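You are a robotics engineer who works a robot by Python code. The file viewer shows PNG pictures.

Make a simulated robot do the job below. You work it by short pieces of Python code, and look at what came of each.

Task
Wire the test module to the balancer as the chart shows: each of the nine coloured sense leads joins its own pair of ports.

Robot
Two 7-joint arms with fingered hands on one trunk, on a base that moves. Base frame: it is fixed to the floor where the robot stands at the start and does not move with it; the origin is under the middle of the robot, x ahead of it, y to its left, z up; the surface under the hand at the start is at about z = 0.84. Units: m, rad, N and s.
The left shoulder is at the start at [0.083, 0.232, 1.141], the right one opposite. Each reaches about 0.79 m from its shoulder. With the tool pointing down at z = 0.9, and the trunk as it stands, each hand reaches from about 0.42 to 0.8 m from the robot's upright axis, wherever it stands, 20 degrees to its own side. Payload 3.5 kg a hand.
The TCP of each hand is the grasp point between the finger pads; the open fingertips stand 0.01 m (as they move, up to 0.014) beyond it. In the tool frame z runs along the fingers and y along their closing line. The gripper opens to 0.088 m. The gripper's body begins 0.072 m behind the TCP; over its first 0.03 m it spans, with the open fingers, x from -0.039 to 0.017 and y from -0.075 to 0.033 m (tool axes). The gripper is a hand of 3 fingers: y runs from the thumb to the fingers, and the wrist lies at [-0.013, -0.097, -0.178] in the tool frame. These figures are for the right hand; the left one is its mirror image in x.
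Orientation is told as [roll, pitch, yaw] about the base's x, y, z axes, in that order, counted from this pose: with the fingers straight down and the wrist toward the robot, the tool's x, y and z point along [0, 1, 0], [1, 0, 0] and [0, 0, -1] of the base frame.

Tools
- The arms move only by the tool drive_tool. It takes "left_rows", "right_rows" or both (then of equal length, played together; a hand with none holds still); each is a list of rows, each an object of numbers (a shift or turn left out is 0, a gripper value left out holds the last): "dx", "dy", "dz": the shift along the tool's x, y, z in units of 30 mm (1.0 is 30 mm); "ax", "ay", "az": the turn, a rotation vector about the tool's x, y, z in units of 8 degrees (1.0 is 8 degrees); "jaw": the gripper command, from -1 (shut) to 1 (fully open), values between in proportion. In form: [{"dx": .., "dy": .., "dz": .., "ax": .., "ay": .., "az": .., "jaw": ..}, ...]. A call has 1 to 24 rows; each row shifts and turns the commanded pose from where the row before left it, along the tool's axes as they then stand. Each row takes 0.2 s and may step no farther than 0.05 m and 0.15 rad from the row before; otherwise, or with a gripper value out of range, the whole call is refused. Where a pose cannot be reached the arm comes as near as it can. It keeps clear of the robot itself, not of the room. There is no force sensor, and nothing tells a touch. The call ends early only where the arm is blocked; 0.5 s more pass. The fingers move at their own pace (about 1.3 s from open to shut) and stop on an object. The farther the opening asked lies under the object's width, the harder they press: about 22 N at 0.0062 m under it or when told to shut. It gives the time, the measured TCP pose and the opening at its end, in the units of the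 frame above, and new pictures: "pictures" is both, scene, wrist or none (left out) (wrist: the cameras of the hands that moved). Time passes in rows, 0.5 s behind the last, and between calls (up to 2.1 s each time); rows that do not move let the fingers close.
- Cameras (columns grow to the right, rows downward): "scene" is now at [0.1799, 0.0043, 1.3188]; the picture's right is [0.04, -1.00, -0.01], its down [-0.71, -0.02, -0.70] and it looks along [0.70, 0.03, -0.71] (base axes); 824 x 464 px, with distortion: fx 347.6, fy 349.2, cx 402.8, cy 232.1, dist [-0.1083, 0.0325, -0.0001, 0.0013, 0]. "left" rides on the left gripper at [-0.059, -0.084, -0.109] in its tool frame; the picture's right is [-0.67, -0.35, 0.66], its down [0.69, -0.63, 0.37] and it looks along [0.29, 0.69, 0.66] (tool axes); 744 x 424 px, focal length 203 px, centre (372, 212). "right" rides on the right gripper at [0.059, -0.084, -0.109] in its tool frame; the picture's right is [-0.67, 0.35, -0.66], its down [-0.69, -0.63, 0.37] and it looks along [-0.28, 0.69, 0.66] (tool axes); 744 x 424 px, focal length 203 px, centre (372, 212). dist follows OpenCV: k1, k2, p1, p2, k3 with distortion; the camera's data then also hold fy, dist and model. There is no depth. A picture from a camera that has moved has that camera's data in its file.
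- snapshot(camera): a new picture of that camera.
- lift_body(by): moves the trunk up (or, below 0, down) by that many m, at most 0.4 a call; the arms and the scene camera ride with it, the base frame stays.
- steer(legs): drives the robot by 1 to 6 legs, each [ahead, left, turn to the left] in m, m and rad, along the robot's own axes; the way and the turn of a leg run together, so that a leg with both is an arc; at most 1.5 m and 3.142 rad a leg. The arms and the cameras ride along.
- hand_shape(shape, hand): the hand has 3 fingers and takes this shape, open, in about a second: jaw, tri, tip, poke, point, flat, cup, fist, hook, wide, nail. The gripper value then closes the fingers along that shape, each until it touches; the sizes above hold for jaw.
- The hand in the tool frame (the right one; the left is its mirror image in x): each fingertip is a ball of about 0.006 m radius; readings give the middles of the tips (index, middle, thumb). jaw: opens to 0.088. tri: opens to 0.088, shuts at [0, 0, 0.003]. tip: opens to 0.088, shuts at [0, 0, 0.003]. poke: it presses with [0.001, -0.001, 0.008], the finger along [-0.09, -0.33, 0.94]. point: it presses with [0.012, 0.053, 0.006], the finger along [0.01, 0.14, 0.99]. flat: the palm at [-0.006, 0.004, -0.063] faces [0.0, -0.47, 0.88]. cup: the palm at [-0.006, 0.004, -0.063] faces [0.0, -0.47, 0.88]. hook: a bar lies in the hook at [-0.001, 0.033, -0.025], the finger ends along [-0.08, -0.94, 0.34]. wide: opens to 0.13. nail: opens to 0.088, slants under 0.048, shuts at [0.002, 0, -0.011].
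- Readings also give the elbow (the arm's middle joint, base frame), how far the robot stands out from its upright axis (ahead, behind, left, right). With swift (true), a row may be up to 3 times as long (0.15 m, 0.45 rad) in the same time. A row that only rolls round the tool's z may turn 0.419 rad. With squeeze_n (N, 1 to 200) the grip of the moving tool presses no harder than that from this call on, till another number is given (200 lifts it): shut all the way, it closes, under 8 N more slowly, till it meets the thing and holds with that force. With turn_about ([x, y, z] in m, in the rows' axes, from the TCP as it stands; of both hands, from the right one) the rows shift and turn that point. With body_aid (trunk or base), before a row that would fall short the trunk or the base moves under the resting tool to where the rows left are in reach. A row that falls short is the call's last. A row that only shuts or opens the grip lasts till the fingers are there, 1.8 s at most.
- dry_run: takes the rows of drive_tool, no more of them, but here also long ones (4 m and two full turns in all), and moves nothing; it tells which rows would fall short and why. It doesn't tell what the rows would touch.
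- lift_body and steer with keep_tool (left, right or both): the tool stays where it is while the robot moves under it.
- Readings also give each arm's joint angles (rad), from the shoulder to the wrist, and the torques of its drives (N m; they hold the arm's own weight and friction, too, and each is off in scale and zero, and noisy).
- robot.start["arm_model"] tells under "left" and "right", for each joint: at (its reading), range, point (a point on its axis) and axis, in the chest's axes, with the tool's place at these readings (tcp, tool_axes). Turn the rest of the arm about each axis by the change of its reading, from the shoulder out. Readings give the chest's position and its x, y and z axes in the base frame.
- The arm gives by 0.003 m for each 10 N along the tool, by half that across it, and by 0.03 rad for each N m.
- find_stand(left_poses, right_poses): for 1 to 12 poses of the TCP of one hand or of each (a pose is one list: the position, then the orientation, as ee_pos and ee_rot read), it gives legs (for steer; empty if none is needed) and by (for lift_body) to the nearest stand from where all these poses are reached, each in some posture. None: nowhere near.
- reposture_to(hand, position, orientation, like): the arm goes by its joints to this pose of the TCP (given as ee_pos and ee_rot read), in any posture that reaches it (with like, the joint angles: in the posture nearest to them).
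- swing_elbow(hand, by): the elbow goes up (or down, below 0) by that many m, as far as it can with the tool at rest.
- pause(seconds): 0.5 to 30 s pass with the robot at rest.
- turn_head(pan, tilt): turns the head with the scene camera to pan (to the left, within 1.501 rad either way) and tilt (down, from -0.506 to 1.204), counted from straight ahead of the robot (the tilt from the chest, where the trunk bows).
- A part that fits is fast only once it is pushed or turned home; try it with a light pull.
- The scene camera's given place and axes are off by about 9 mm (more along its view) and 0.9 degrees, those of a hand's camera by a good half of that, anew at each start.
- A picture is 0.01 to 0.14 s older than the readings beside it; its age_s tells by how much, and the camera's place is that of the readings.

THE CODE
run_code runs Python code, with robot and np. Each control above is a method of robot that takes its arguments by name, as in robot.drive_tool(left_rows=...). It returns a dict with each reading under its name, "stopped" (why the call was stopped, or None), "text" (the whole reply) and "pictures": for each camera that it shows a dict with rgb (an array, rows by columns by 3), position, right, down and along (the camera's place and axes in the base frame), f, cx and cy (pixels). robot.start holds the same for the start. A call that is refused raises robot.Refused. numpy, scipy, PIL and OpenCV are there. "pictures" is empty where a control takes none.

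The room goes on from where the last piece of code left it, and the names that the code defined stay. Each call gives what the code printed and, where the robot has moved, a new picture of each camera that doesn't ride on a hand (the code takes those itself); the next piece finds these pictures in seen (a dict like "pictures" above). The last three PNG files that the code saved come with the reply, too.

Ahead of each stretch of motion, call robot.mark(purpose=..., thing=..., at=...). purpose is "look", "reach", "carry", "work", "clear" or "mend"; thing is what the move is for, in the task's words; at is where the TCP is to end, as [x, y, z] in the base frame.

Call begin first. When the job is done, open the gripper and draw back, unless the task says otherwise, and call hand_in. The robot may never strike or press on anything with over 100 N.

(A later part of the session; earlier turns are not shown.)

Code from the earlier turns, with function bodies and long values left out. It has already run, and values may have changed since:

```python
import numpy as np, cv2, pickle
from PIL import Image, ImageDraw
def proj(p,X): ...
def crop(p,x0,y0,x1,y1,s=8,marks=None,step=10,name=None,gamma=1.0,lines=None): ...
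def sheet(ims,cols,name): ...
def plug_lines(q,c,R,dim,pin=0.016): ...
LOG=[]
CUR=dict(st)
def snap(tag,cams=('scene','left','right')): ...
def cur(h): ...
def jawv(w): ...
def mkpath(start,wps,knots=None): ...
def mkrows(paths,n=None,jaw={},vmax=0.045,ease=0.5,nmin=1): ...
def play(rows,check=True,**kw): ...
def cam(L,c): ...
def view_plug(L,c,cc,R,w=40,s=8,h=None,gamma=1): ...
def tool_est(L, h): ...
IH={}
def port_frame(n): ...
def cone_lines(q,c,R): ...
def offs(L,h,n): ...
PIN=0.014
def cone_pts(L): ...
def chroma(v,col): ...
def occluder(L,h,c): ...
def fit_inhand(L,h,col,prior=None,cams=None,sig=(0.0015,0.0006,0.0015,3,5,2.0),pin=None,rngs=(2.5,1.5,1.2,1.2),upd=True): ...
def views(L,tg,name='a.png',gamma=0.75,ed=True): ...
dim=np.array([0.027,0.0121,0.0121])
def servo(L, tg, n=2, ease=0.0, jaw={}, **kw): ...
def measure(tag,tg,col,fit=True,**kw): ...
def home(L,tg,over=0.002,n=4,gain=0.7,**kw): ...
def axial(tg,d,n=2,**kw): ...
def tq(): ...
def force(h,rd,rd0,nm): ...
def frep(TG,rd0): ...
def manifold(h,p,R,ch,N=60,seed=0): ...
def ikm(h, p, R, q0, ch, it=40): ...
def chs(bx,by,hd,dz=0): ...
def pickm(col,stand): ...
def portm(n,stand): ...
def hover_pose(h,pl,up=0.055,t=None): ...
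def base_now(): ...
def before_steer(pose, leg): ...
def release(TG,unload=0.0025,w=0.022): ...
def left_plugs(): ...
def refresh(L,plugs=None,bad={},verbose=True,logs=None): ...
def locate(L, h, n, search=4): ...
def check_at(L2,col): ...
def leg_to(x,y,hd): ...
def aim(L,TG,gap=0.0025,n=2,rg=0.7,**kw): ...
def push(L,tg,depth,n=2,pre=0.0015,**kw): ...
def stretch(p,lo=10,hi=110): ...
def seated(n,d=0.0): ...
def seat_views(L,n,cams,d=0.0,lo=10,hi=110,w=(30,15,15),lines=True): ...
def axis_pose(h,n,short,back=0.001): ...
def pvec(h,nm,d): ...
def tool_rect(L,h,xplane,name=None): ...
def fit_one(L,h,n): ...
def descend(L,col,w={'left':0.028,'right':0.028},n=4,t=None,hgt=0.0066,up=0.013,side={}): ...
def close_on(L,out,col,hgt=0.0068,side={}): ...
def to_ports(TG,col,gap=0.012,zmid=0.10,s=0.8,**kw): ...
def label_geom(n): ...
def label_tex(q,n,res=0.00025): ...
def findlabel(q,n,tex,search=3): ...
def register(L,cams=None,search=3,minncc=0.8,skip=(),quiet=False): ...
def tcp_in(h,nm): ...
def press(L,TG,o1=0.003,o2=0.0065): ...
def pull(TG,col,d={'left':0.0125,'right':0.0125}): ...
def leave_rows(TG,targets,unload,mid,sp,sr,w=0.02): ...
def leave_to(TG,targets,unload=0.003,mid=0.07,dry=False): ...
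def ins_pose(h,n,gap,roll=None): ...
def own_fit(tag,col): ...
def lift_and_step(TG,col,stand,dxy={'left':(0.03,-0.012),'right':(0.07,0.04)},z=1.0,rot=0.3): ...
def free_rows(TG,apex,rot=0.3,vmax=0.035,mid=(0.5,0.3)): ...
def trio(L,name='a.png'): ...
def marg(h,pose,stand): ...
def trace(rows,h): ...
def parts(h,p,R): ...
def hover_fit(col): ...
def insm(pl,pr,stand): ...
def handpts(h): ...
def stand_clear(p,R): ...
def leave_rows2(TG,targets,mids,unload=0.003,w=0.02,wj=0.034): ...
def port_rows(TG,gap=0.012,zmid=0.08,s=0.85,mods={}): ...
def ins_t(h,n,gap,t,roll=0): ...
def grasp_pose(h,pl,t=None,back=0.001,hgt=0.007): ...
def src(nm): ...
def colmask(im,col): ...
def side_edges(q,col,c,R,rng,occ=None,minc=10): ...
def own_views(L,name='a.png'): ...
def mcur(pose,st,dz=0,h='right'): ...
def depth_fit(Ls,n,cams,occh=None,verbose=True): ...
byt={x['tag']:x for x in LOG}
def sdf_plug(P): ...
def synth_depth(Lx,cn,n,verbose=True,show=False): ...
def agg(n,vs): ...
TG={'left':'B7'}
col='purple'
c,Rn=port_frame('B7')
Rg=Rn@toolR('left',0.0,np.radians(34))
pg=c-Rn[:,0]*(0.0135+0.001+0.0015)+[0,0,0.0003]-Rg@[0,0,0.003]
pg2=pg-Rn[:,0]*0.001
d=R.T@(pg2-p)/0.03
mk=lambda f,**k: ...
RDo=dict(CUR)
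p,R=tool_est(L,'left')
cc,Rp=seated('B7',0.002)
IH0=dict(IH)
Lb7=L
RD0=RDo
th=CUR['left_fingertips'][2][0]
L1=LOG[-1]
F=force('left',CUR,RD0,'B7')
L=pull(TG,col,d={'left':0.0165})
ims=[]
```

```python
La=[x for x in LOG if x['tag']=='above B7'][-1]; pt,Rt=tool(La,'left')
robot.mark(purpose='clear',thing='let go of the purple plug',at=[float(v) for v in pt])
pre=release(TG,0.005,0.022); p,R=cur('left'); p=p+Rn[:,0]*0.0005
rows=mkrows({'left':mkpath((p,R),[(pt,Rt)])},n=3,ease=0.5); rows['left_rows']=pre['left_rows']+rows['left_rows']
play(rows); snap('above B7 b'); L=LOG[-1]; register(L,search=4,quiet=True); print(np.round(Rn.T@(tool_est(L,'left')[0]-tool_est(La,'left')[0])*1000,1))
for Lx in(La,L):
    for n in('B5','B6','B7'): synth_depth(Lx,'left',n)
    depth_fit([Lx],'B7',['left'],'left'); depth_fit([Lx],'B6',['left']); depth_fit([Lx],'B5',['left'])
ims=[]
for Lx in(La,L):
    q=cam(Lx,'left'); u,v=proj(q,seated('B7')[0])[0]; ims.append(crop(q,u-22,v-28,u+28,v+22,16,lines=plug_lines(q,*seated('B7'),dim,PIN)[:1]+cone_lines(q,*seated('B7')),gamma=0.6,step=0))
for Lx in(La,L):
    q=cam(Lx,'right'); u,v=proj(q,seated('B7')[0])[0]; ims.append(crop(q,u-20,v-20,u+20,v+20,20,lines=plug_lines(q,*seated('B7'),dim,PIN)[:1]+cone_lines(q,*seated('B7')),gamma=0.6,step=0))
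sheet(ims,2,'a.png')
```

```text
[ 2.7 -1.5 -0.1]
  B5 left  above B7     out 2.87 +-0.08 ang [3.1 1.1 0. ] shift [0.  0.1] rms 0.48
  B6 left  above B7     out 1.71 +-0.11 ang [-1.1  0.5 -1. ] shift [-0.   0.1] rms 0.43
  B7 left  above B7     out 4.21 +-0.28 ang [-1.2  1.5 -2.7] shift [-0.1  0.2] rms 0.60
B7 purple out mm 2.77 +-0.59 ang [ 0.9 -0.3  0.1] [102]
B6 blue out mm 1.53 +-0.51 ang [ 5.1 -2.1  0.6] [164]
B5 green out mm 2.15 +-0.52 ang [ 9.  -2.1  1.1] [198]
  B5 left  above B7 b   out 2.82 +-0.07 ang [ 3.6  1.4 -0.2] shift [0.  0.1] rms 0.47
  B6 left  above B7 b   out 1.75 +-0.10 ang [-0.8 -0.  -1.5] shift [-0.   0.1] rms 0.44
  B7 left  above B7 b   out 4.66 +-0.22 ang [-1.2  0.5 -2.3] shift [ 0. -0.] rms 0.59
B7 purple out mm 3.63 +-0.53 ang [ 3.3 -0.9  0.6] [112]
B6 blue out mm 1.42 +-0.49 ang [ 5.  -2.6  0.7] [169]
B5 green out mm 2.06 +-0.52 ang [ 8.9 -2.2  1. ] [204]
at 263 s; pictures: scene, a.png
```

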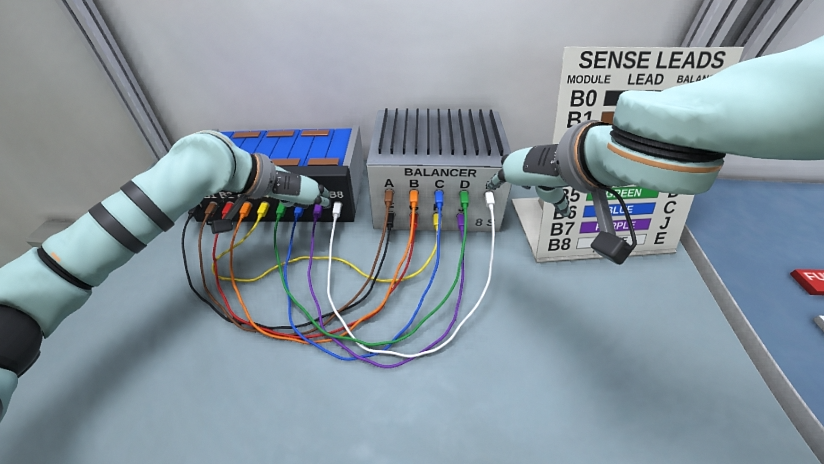

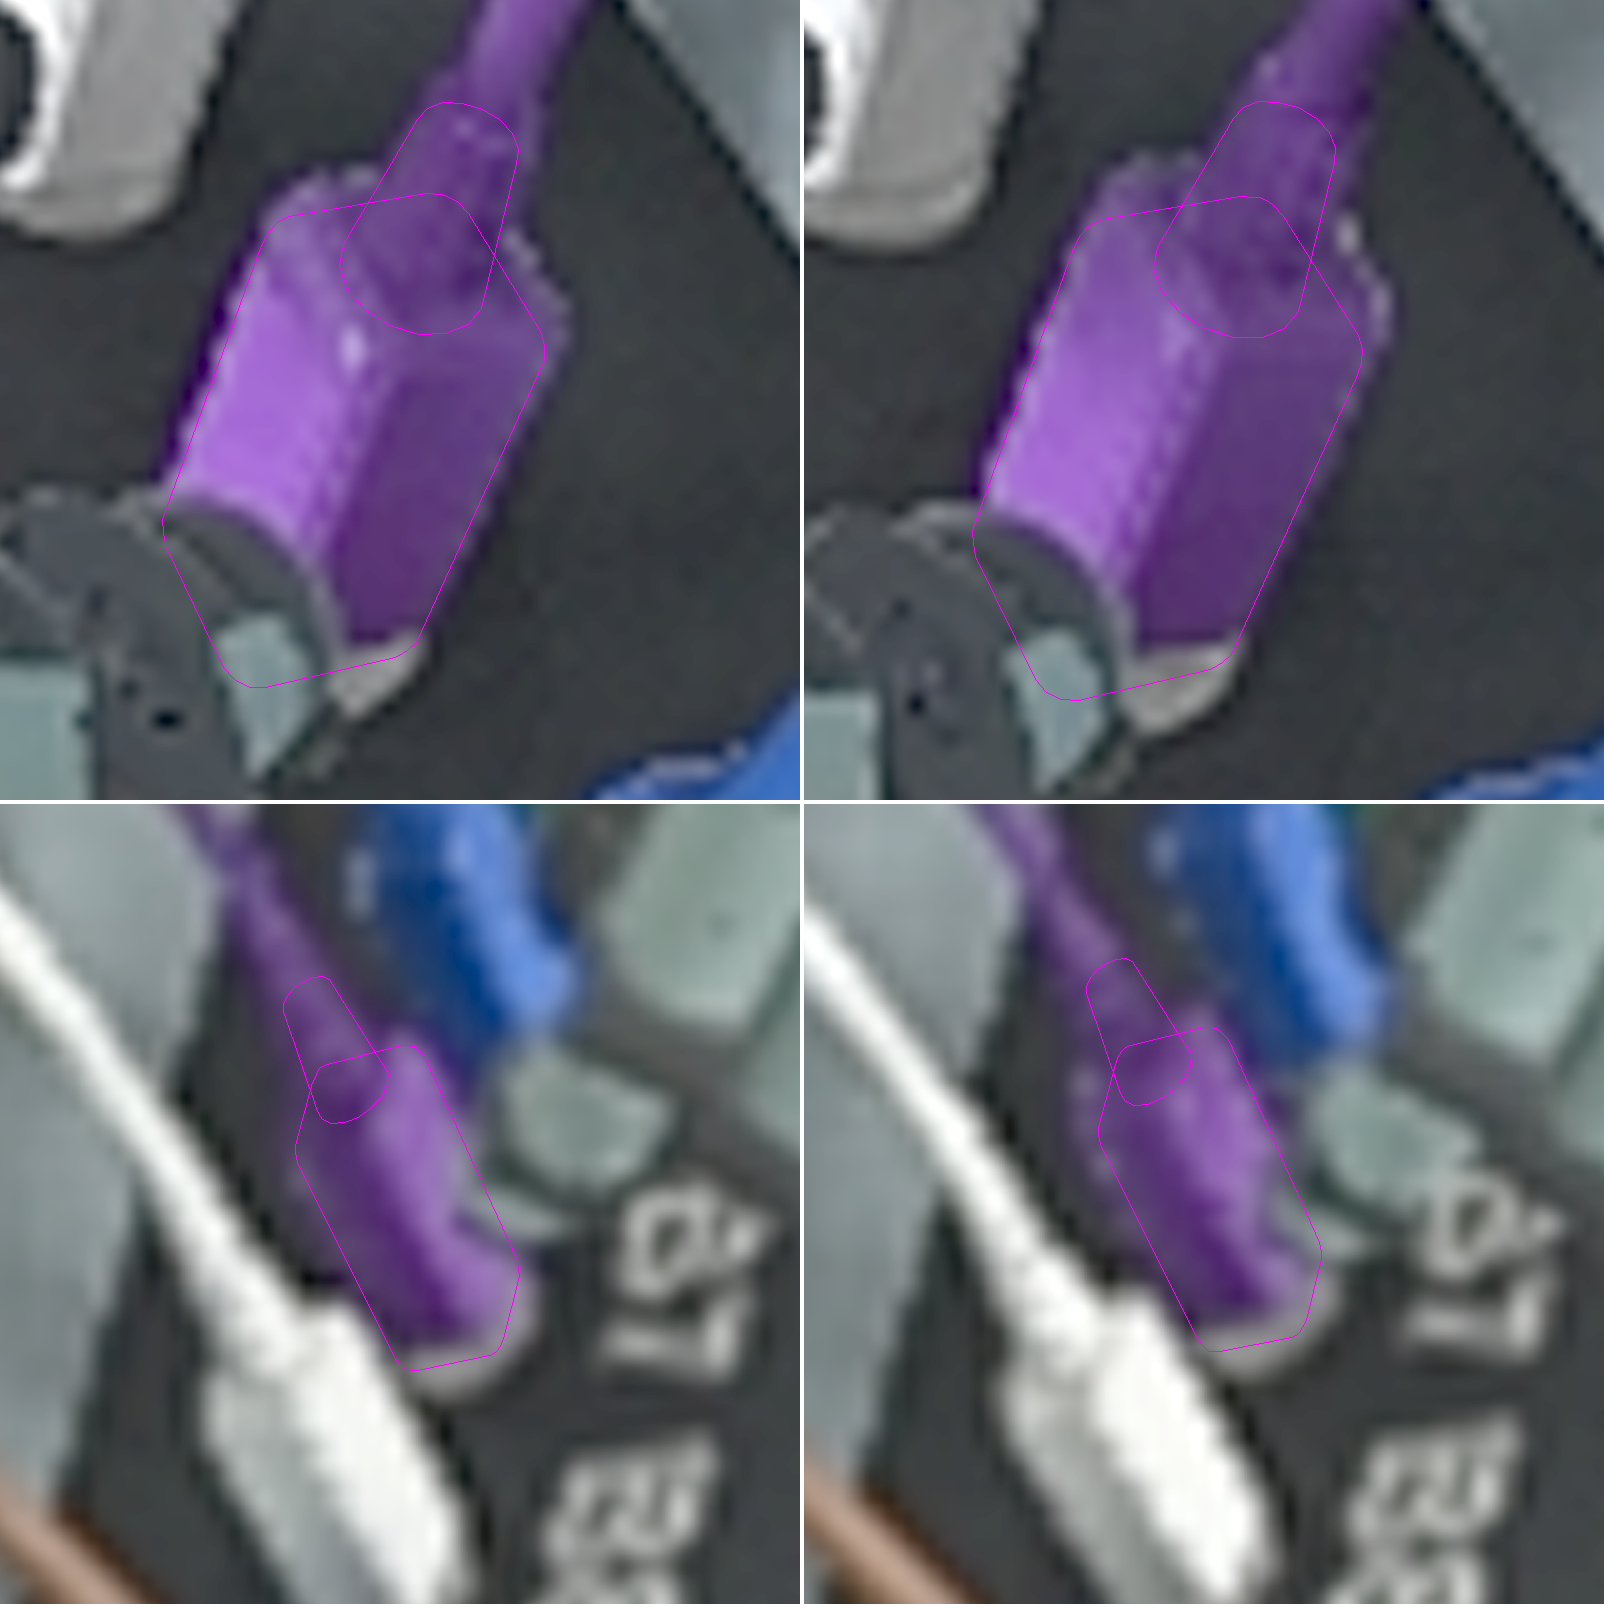

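```python
Lb=L
for Lx in(La,Lb):
    synth_depth(Lx,'right','B8'); synth_depth(Lx,'scene','B8')
robot.mark(purpose='mend',thing='purple plug at B7, drawn back by too hard a pull: grip it and press it home',at=[float(v) for v in pg2])
p,R=tool_est(L,'left'); d=R.T@(pg2-Rn[:,0]*0.0005-p)/0.03
mk=lambda f,**k:dict(dx=float(d[0]*f[0]),dy=float(d[1]*f[0]),dz=float(d[2]*f[1]),**k)
play({'left_rows':[mk((0.7,0.4)),mk((0.3,0.4)),mk((0,0.2)),dict()]},False); RD0=dict(CUR)
play({'left_rows':[dict(jaw=-1.0)]},False); print(CUR['left_finger_gap'],CUR['left_fingertips'][::2]); frep(TG,RD0)
snap('regrip2 B7'); Lg=LOG[-1]; register(Lg,quiet=True); p,R=tool_est(Lg,'left'); print('err',np.round(Rn.T@(p-pg2)*1000,1))
cc,Rp=seated('B7',0.0025); IH['left']=(R.T@(cc-p),R.T@Rp); IH0=dict(IH); fit_inhand(Lg,'left',col,IH0['left']); offs(Lg,'left','B7')
assert abs(CUR['left_fingertips'][2][0])<0.003 and 0.002<CUR['left_finger_gap']<0.013
robot.mark(purpose='work',thing='press the purple plug home in B7',at=[float(v) for v in pg2+Rn[:,0]*0.003])
play({'left_rows':[pvec('left','B7',np.array([0.0135,-0.0006,-0.0014])/4)]*4},False); frep(TG,RD0); print(CUR['left_fingertips'][::2])
Lp=measure('press3 B7',TG,col,quiet=True)
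F=force('left',CUR,RD0,'B7'); back=float(np.clip(F[0]/1.3,7,11))/1000
play({'left_rows':[pvec('left','B7',np.array([-back,0,0.001])/2)]*2},False); frep(TG,RD0); print(back,CUR['left_fingertips'][::2])
L=measure('eased B7',TG,col,quiet=True)
```

```text
B8 right above B7     out 2.31 +-0.15 ang [11.6  0.9  1.4] shift [-0.2  0.2] rms 0.52
  B8 scene above B7     out 1.63 +-0.12 ang [5.6 1.3 0.2] shift [ 0.1 -0.1] rms 0.44
  B8 right above B7 b   out 1.28 +-0.18 ang [11.2 -1.3  0.1] shift [-0.1  0.1] rms 0.53
  B8 scene above B7 b   out 2.02 +-0.13 ang [7.9 0.4 1.9] shift [-0.1  0.2] rms 0.44
0.0078 [[-0.0008, 0.0087, 0.0027], [0.0003, -0.0095, 0.002]]
left F [ 0.6 -1.  -0.1] tcp [-19.7  -0.8   3.4] gap 0.0078
err [0.3 0.1 0.4]
left fit d(mm) [-1.34 -0.2   0.05] roll,pitch-down,yaw [-0.  -2.4 -0.1] tip sd [0.76 0.57] {'scene': [13, 4], 'left': [74, 20], 'right': [24, 10]}
left B7 tip (in,left,up) mm [10.14 -0.23  1.18] yaw,pitch-up deg [-0.06  2.36]
left F [14.7 -0.2 -1.9] tcp [-12.3   0.7   2.6] gap 0.0074
[[-0.0008, 0.0087, 0.0027], [-0.0038, -0.0095, 0.0035]]
left fit d(mm) [-5.01 -0.38 -0.48] roll,pitch-down,yaw [-2.3 -2.2  1. ] tip sd [0.71 0.53] {'scene': [19, 5], 'left': [75, 23], 'right': [26, 10]}
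left B7 tip (in,left,up) mm [12.34 -0.21  1.03] yaw,pitch-up deg [0.82 2.05]
left F [-0.2 -2.7 -2.3] tcp [-14.2  -0.3   2.1] gap 0.0072
0.011 [[-0.0008, 0.0087, 0.0027], [-0.0027, -0.0098, 0.0034]]
left fit d(mm) [-2.7  -0.21  0.03] roll,pitch-down,yaw [-3.  -1.8  0.8] tip sd [0.73 0.57] {'scene': [14, 4], 'left': [71, 21], 'right': [22, 10]}
left B7 tip (in,left,up) mm [12.36 -0.04  0.66] yaw,pitch-up deg [0.79 1.86]
at 268 s; pictures: scene, a.png
```

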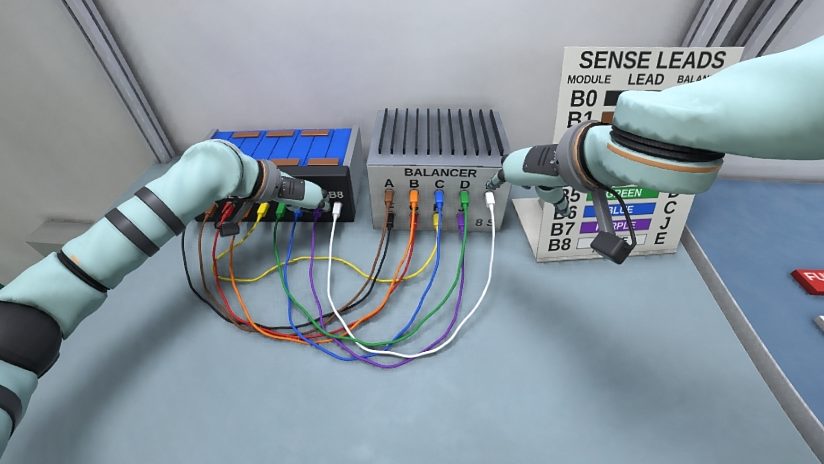

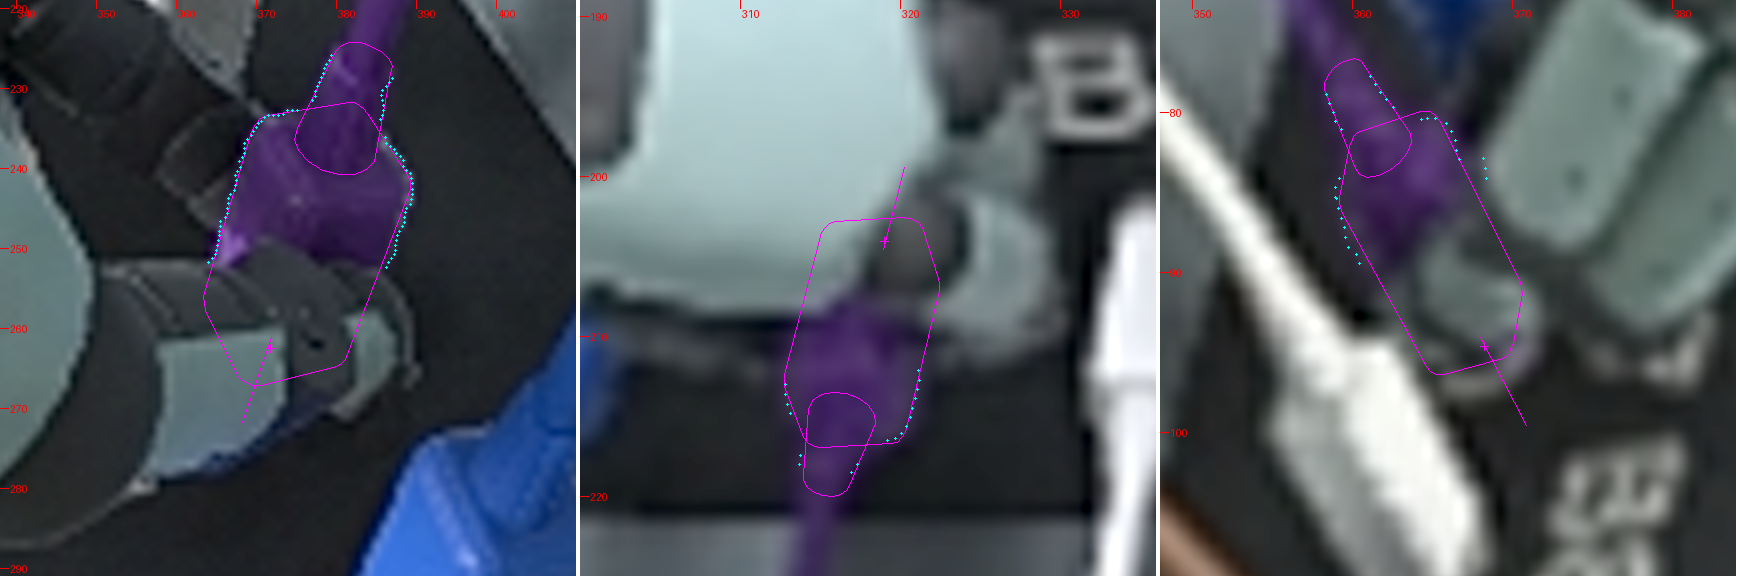

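```python
robot.mark(purpose='work',thing='light pull on the purple plug',at=[float(v) for v in cur('left')[0]])
play({'left_rows':[pvec('left','B7',np.array([-0.0022,0.0008,0.0008]))]},False); frep(TG,RD0); print(CUR['left_fingertips'][::2])
L=measure('pull3 B7',TG,col,quiet=True)
```

```text
left F [-3.4 -1.7 -1.4] tcp [-15.4   0.1   2.4] gap 0.0069
[[-0.0016, 0.0094, 0.0029], [-0.0013, -0.0088, 0.0019]]
left fit d(mm) [-2.15 -0.43  0.07] roll,pitch-down,yaw [-2.8 -2.5  1.2] tip sd [0.8  0.61] {'scene': [14, 4], 'left': [69, 22], 'right': [21, 10]}
left B7 tip (in,left,up) mm [12.1   0.64  1.36] yaw,pitch-up deg [1.23 2.55]
at 268 s; pictures: scene, a.png
```

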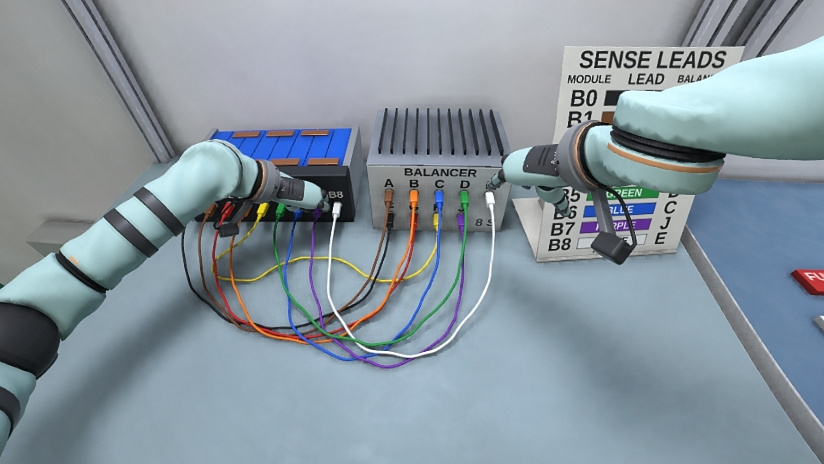

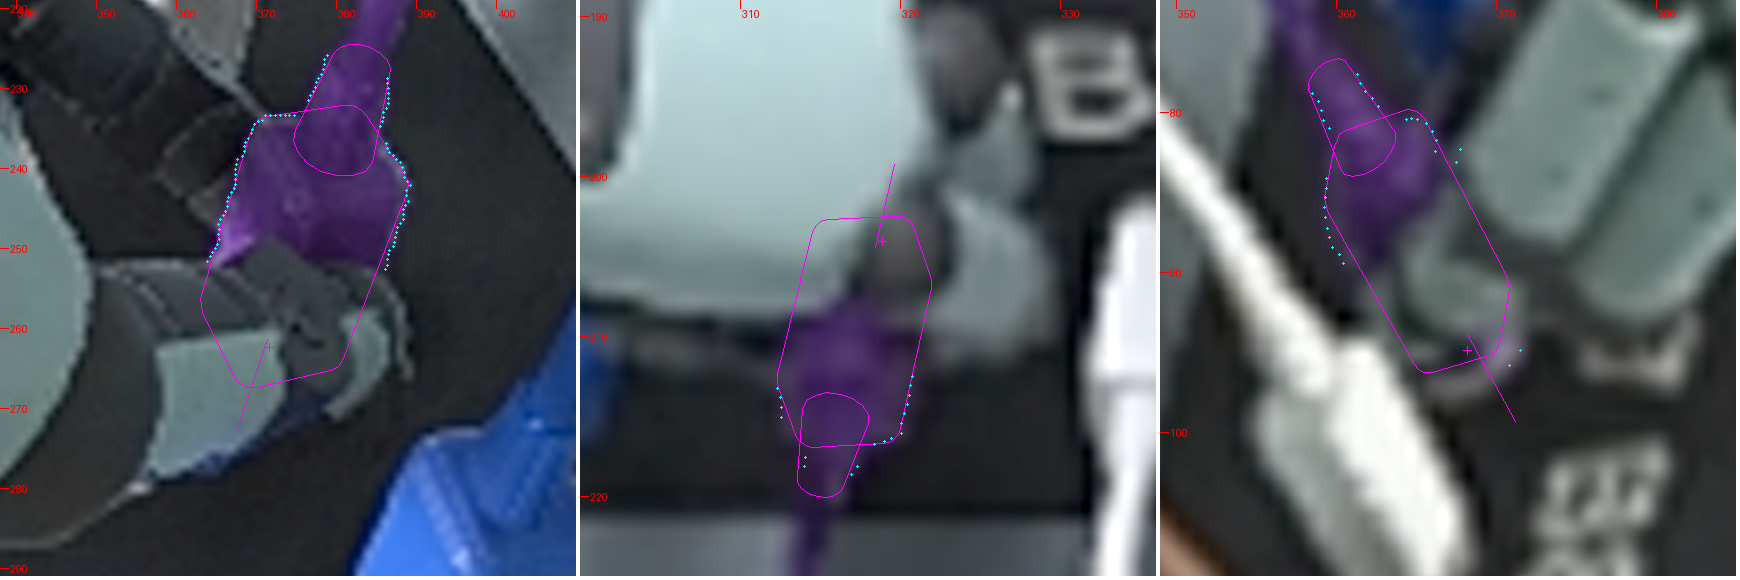

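```python
robot.mark(purpose='clear',thing='let go of the purple plug',at=[float(v) for v in pt])
play({'left_rows':[pvec('left','B7',[0.0035,0.0004,0.0002])]*2+[dict(jaw=jawv(0.022))]},False); frep(TG,RD0)
rows=mkrows({'left':mkpath(cur('left'),[(pt,Rt)])},n=3,ease=0.5)
play(rows); snap('above B7 c'); L=Lc=LOG[-1]; register(L,search=4,quiet=True); print(np.round(Rn.T@(tool_est(L,'left')[0]-tool_est(La,'left')[0])*1000,1))
for n in('B5','B6','B7'): synth_depth(L,'left',n)
depth_fit([L],'B7',['left'],'left'); depth_fit([L],'B6',['left']); depth_fit([L],'B5',['left'])
ims=[]
for Lx in(La,Lb,Lc):
    q=cam(Lx,'left'); u,v=proj(q,seated('B7')[0])[0]; ims.append(crop(q,u-22,v-28,u+28,v+22,12,lines=plug_lines(q,*seated('B7'),dim,PIN)[:1]+cone_lines(q,*seated('B7')),gamma=0.6,step=0))
for Lx in(La,Lb,Lc):
    q=cam(Lx,'right'); u,v=proj(q,seated('B7')[0])[0]; ims.append(crop(q,u-20,v-20,u+20,v+20,15,lines=plug_lines(q,*seated('B7'),dim,PIN)[:1]+cone_lines(q,*seated('B7')),gamma=0.6,step=0))
sheet(ims,3,'a.png')
```

```text
left F [ 0.8 -0.5 -0.7] tcp [-9.7  1.6  4.3] gap 0.0216
[-1.1 -0.4 -1.6]
  B5 left  above B7 c   out 3.17 +-0.08 ang [ 4.   1.6 -0.2] shift [-0.2 -0.2] rms 0.46
  B6 left  above B7 c   out 1.97 +-0.11 ang [-1.   0.7 -1.6] shift [-0.2 -0.2] rms 0.40
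  B7 left  above B7 c   out 4.68 +-0.35 ang [-6.   3.1 -3. ] shift [-0.4  0.3] rms 0.60
B7 purple out mm 2.08 +-0.63 ang [ 0.5  0.2 -0.1] [89]
B6 blue out mm 1.28 +-0.51 ang [ 4.7 -2.5  0.6] [164]
B5 green out mm 1.91 +-0.55 ang [ 9.3 -2.3  1. ] [199]
at 271 s; pictures: scene, a.png
```

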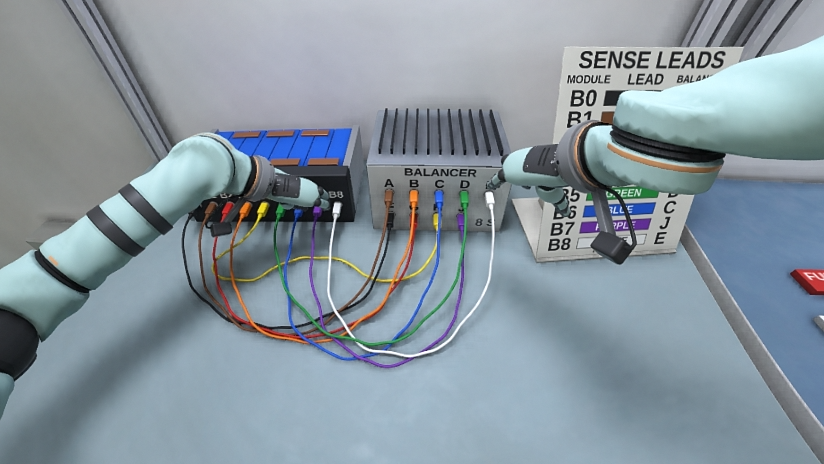

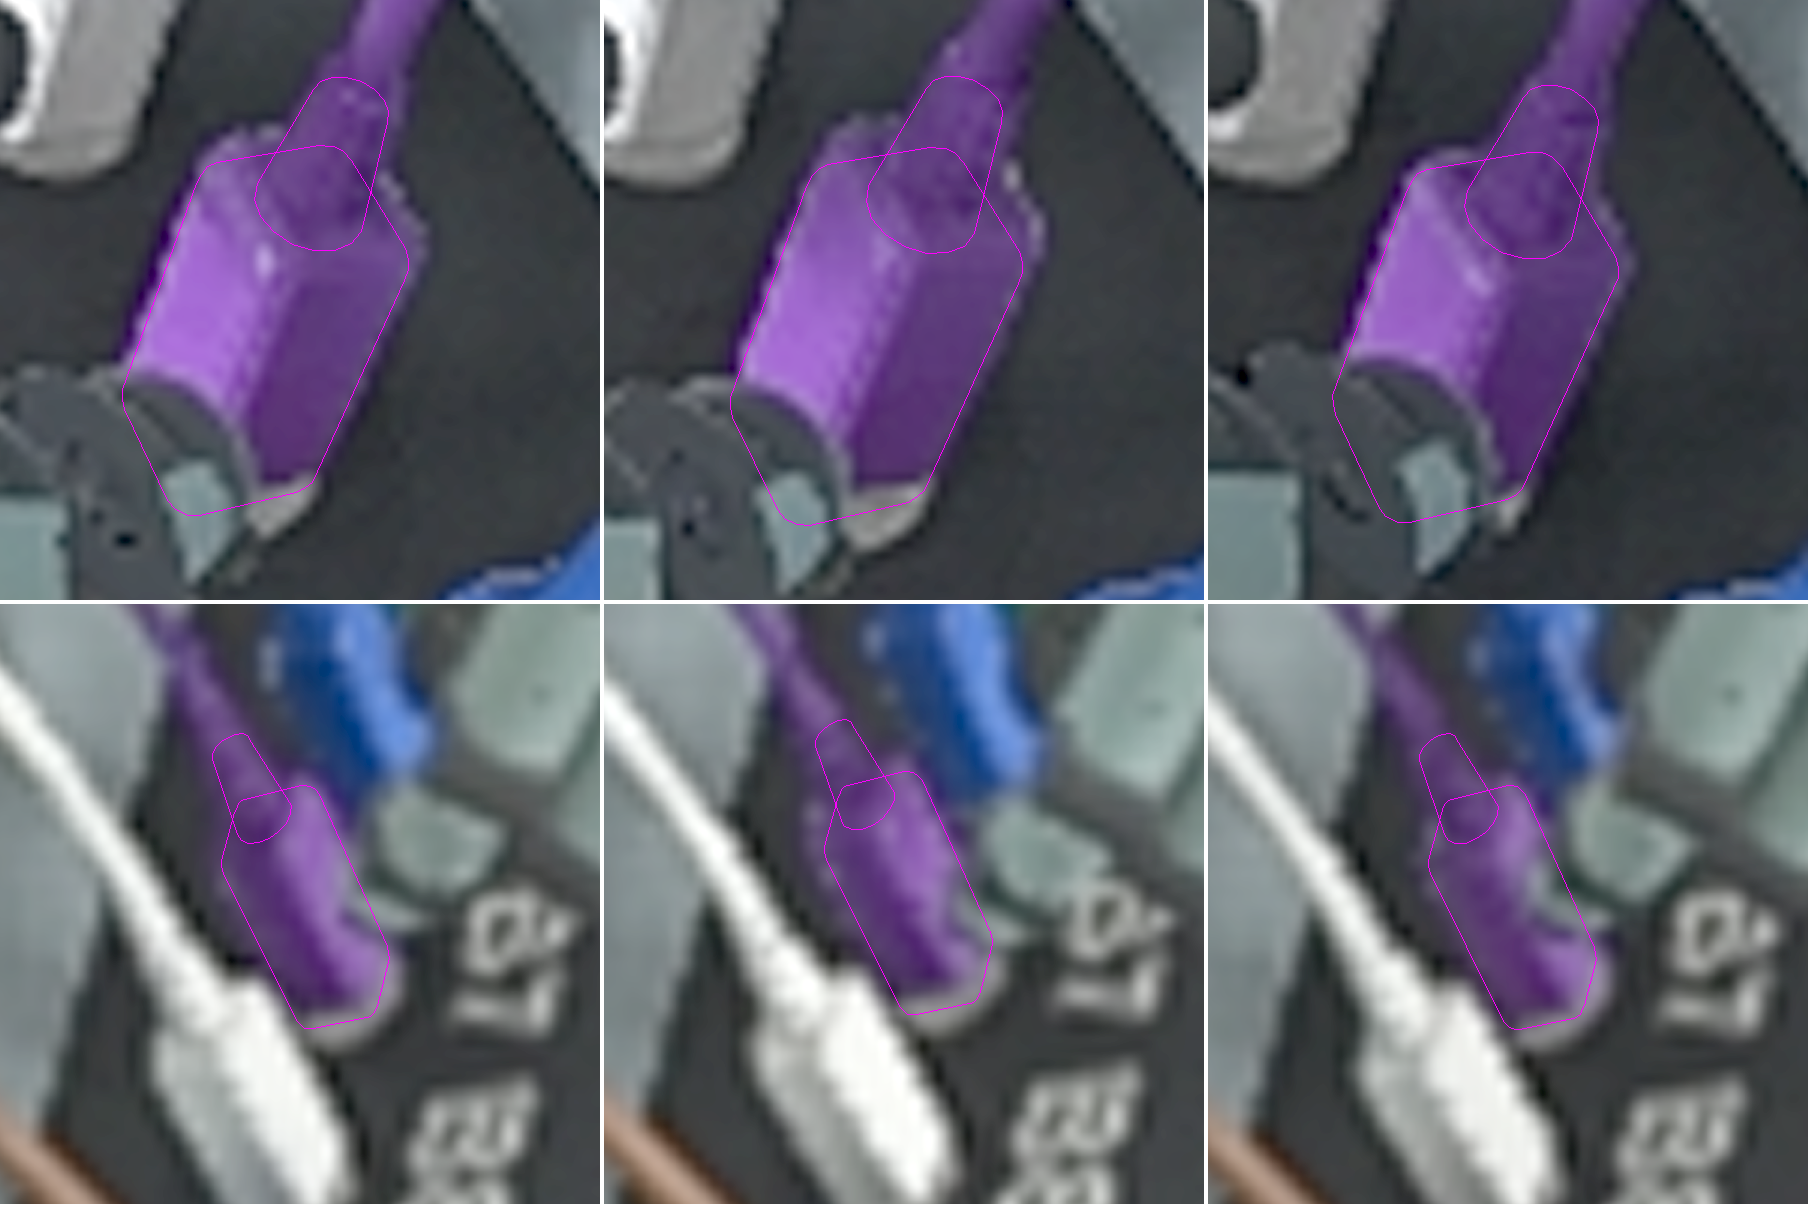

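```python
ims=[]
def ringl(q,n):
    c_,Rn_=port_frame(n); th=np.linspace(0,2*np.pi,48); return proj(q,c_+0.008*(np.cos(th)[:,None]*Rn_[:,1]+np.sin(th)[:,None]*Rn_[:,2]))
for Lx,cn,n,w in((Lb,'left','B8',22),(Lc,'left','B8',22),(Lc,'right','B8',22),(Lc,'left','B7',22),(Lc,'left','B6',28),(Lc,'left','B5',38)):
    q=cam(Lx,cn); u,v=proj(q,seated(n)[0])[0]; s=600//(2*w)
    I=crop(q,u-w,v-w,u+w,v+w,s,lines=plug_lines(q,*seated(n),dim,PIN)[:1]+cone_lines(q,*seated(n))+[ringl(q,n)],gamma=0.9 if n=='B8' else 0.65,step=0); ImageDraw.Draw(I).text((4,4),n+' '+cn,fill=(255,255,0)); ims.append(I.resize((600,600)))
sheet(ims,3,'a.png')
for Lx in(La,Lb,Lc): depth_fit([Lx],'B8',['left'],None)
```

```text
B8 white out mm 2.07 +-0.48 ang [-0.5  0.7 -0.7] [109]
B8 white out mm 2.54 +-0.47 ang [-0.1  0.7  0.4] [116]
B8 white out mm 2.30 +-0.50 ang [ 0.4  0.9 -0.1] [100]
at 271 s; pictures: a.png
```

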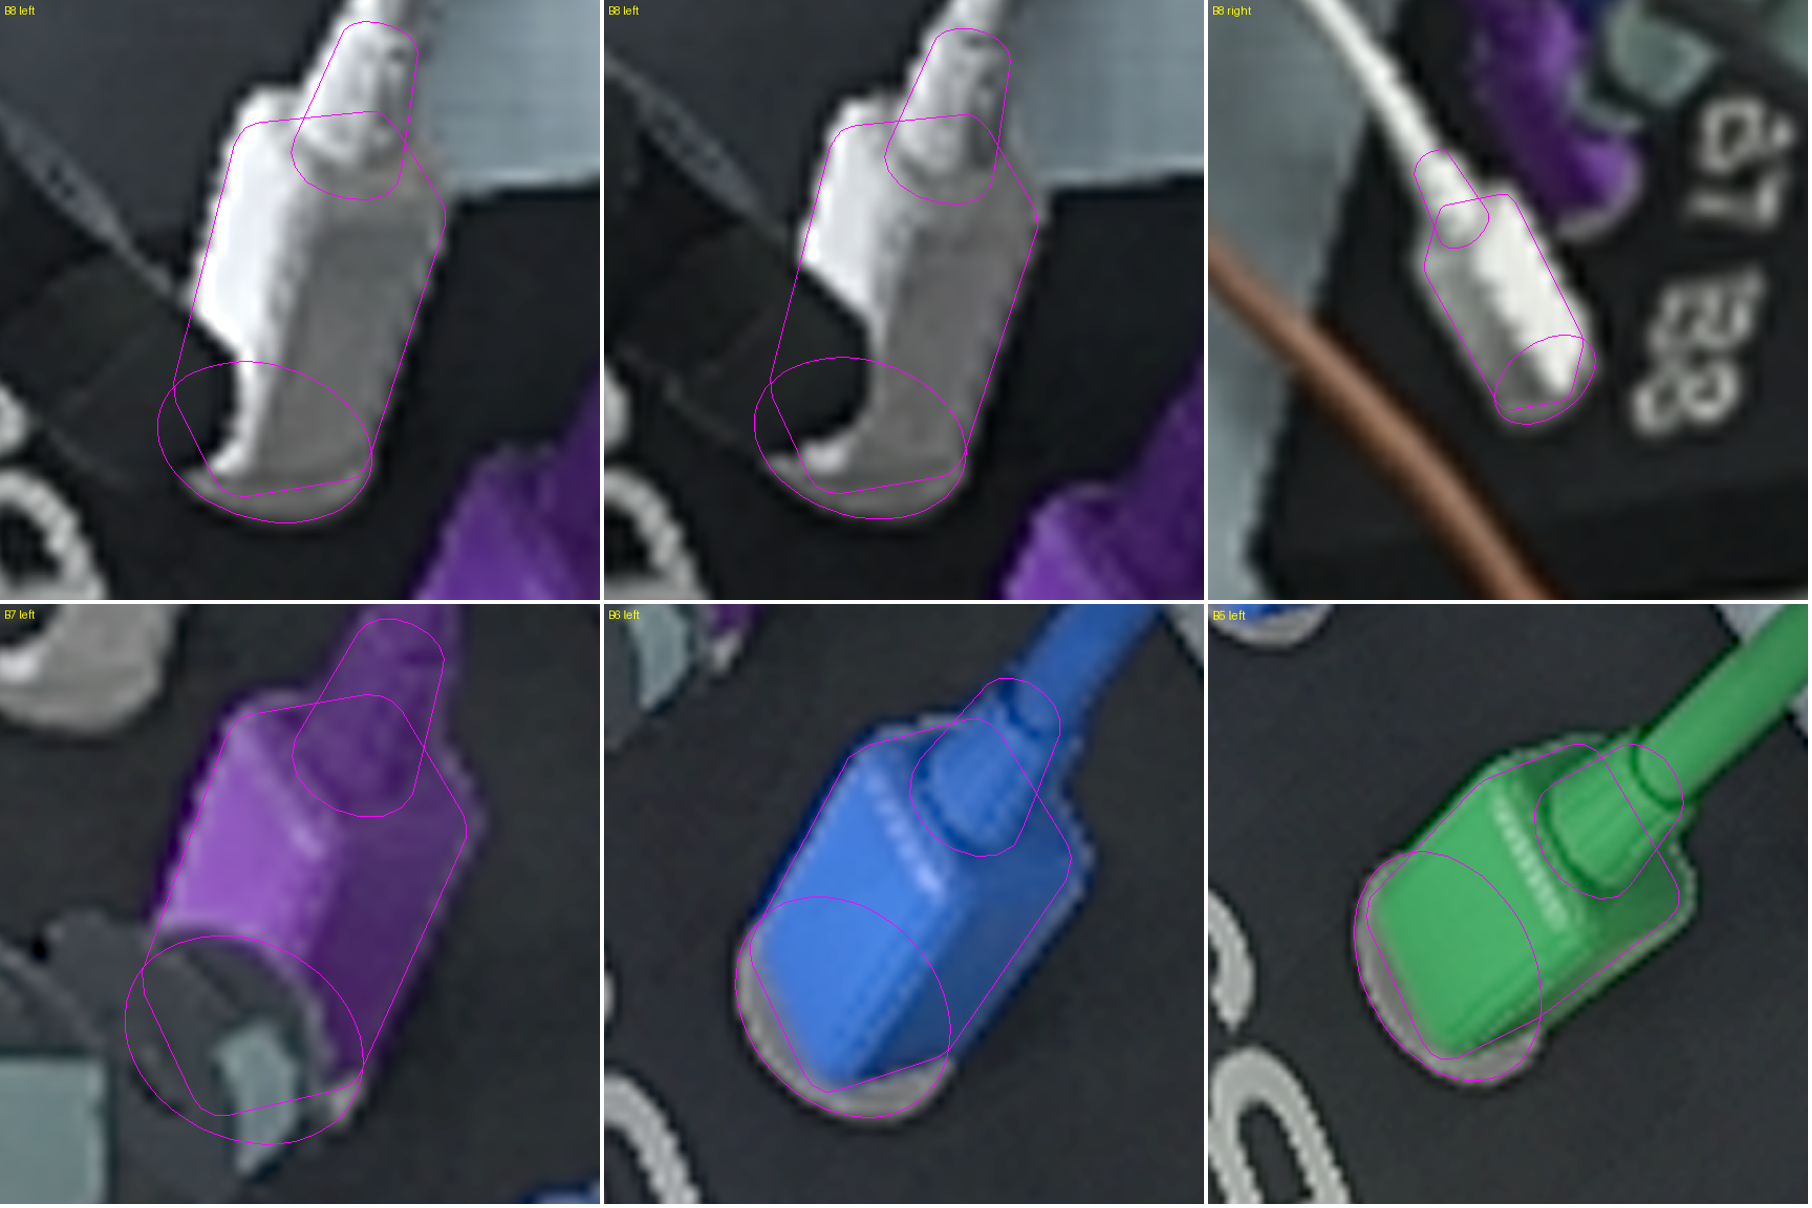

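```python
TG={'left':'B8'}; col='white'; c,Rn=port_frame('B8')
pg8=c-Rn[:,0]*(0.0135+0.001+0.0025)+[0,0,0.0003]-Rg@[0,0,0.003]; pa8=pg8-Rg[:,2]*0.022
robot.mark(purpose='mend',thing='white plug at B8, about 1 mm short after the pull: grip it and press it home',at=[float(v) for v in pg8])
p,R=tool_est(L,'left'); servo(L,{'left':[((p+pa8)/2+[0,0,0.005],Rg),(pa8,Rg)]},n=3,ease=0.5)
snap('above B8'); L=L8a=LOG[-1]; register(L,search=4); p,R=tool_est(L,'left'); print('err',np.round(Rn.T@(p-pa8)*1000,1),CUR['left_finger_gap'])
for n in('B6','B7'): synth_depth(L,'left',n)
sheet([view_plug(L,'left',*seated('B8',0.001),70,7,'left',0.8)],1,'a.png')
```

```text
reg scene [ 0.1 -0.   0.1  0.   0.1 -0. ]  | A:0.1 B:0.0 C:0.1 D:0.0
 reg left [ 0.1  0.2 -0.2  0.2 -0.1  0.1]  | B6:0.1 B7:0.7 B:0.0 C:0.1 D:0.0 E:0.1 F:0.0 G:0.0 H:0.0
 reg right [-1.2 -0.3  0.8 -0.6 -1.  -0.6]  | B0:0.1 B1:0.1 B2:0.1 A:0.0 B:0.0 C:0.1 D:0.0 E:0.0 G:0.1 H:0.2 J:0.1
err [0.4 0.4 0.4] 0.0219
  B6 left  above B8     out 2.35 +-0.08 ang [ 3.6  1.2 -1. ] shift [0.1 0.2] rms 0.50
  B7 left  above B8     out 2.01 +-0.11 ang [-4.4  1.4 -1.1] shift [0.1 0.2] rms 0.41
at 272 s; pictures: scene, a.png
```

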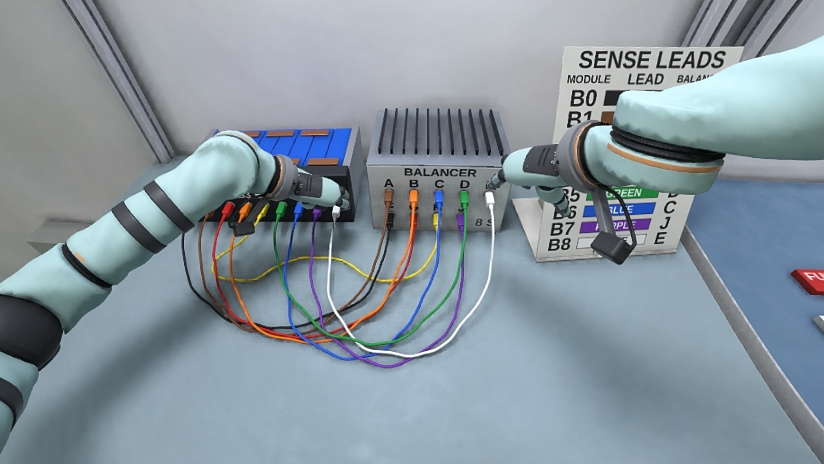

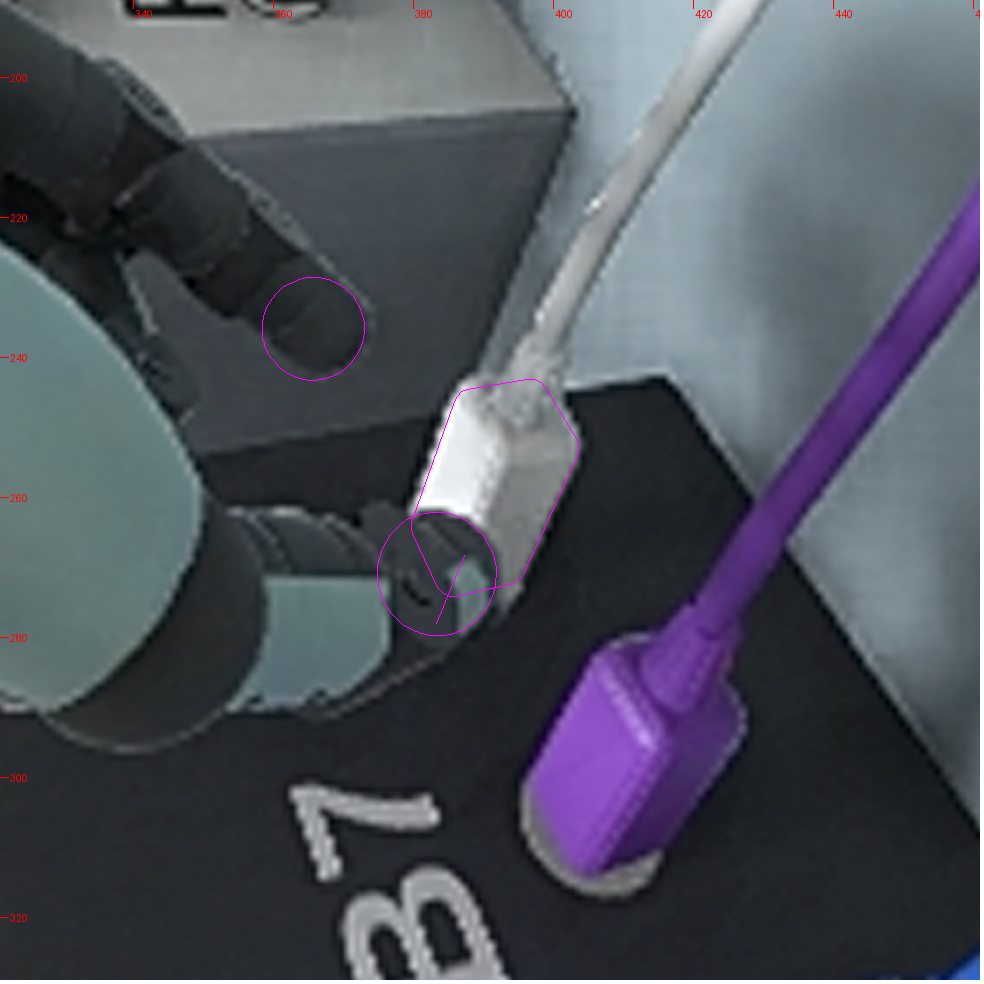

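```python
import inspect
print(TG, col)
print(pg8, pa8)
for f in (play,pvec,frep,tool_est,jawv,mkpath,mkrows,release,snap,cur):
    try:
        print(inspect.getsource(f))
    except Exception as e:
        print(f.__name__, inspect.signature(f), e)
p,R=tool_est(L,'left'); d=R.T@(pg8-p)/0.03
print(p, d)
```

```text
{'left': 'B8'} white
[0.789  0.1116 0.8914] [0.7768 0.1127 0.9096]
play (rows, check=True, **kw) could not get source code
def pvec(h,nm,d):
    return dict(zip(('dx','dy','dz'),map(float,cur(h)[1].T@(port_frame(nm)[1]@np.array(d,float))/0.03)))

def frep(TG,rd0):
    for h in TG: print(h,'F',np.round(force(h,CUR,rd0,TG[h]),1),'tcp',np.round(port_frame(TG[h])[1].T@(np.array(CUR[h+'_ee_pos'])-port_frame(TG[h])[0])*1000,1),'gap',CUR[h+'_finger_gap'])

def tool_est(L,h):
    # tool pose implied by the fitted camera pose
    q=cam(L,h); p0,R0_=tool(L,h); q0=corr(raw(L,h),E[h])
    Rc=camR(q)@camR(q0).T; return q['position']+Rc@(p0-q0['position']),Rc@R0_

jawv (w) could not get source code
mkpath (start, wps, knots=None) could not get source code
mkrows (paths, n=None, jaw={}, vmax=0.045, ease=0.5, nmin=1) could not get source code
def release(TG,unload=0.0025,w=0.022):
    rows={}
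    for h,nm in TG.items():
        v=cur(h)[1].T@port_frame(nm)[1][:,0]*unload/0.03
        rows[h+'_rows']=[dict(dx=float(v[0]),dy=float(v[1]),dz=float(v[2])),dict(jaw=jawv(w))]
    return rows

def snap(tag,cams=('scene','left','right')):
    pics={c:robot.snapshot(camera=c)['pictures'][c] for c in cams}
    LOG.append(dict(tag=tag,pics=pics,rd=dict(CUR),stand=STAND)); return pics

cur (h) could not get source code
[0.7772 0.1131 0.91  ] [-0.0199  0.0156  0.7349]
at 272 s; pictures: none, as the robot has not moved
```

```python
mk=lambda f,**k:dict(dx=float(d[0]*f[0]),dy=float(d[1]*f[0]),dz=float(d[2]*f[1]),**k)
r=play({'left_rows':[mk((0.7,0.4)),mk((0.3,0.4)),mk((0,0.2)),dict()]},False); RD0=dict(CUR)
frep(TG,RD0)
r=play({'left_rows':[dict(jaw=-1.0)]},False)
frep(TG,RD0)
pics=snap('white_regrip',('scene','left'))
from PIL import Image
Image.fromarray(pics['left']['rgb']).resize((1488,848),Image.LANCZOS).save('wl.png')
```

```text
left F [0. 0. 0.] tcp [-19.1  -0.4   1.6] gap 0.0219
left F [-2.3 -0.   1.6] tcp [-18.3  -0.4   1.5] gap 0.0084
at 275 s; pictures: scene, wl.png
```

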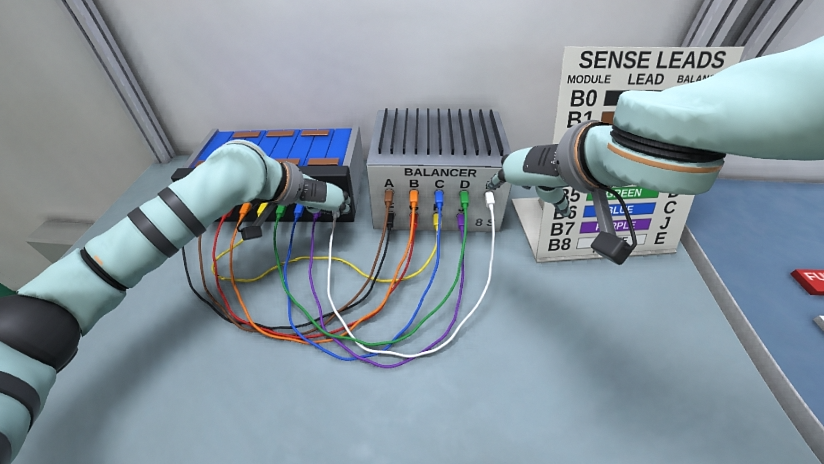

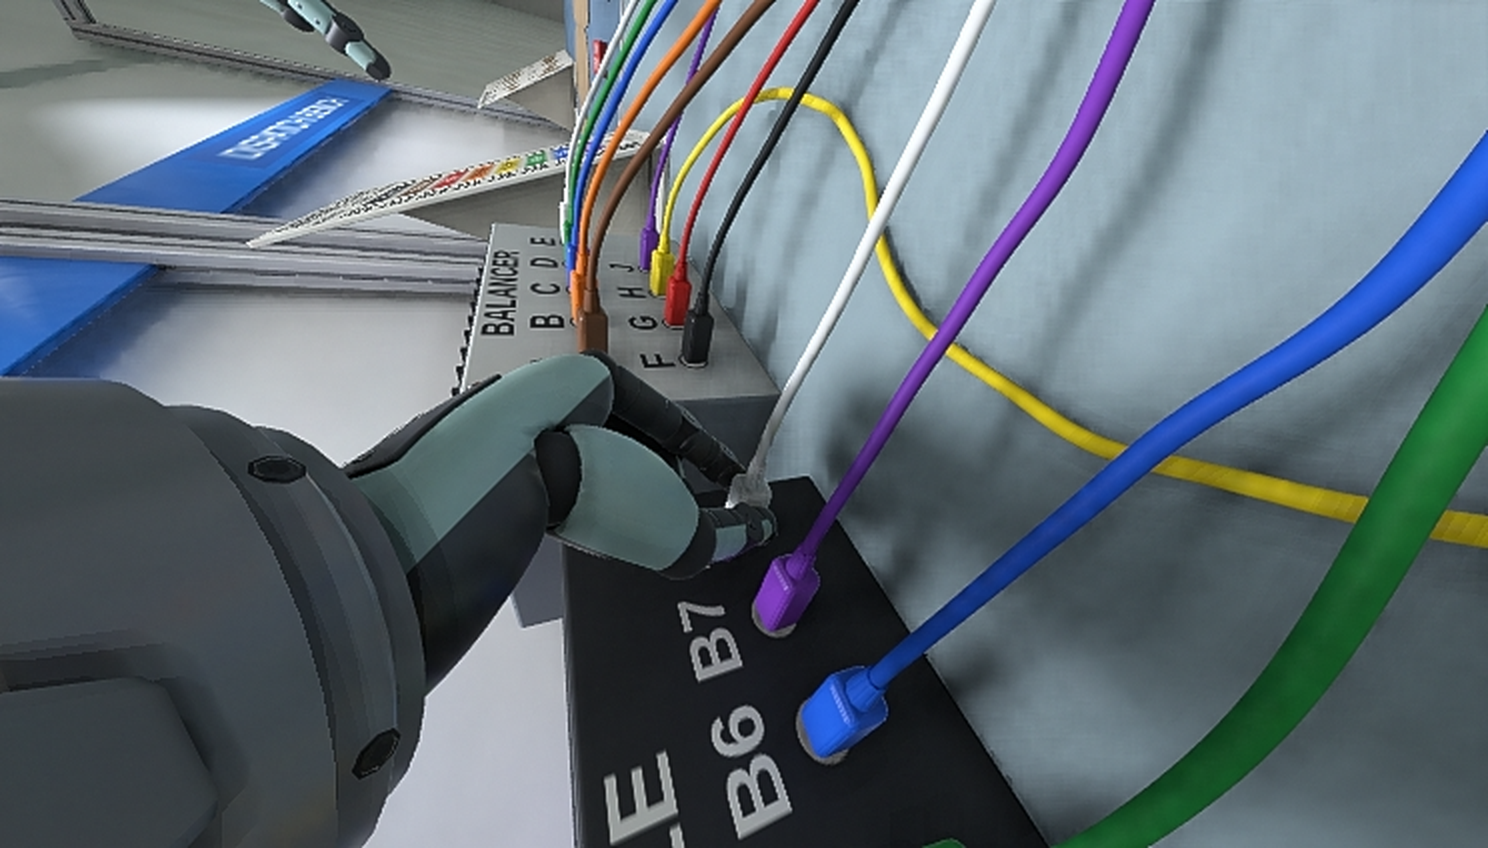

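```python
robot.mark(purpose='work',thing='white sense lead, plug at module port B8',at=[float(x) for x in pg8+Rn[:,0]*0.002])
r=play({'left_rows':[pvec('left','B8',np.array([0.012,-0.0006,-0.0014])/4)]*4},False)
frep(TG,RD0); print(r['stopped'] if isinstance(r,dict) else r)
```

```text
left F [13.1 -1.1  1.2] tcp [-12.3  -0.9   1.9] gap 0.0091
None
at 276 s; pictures: scene
```

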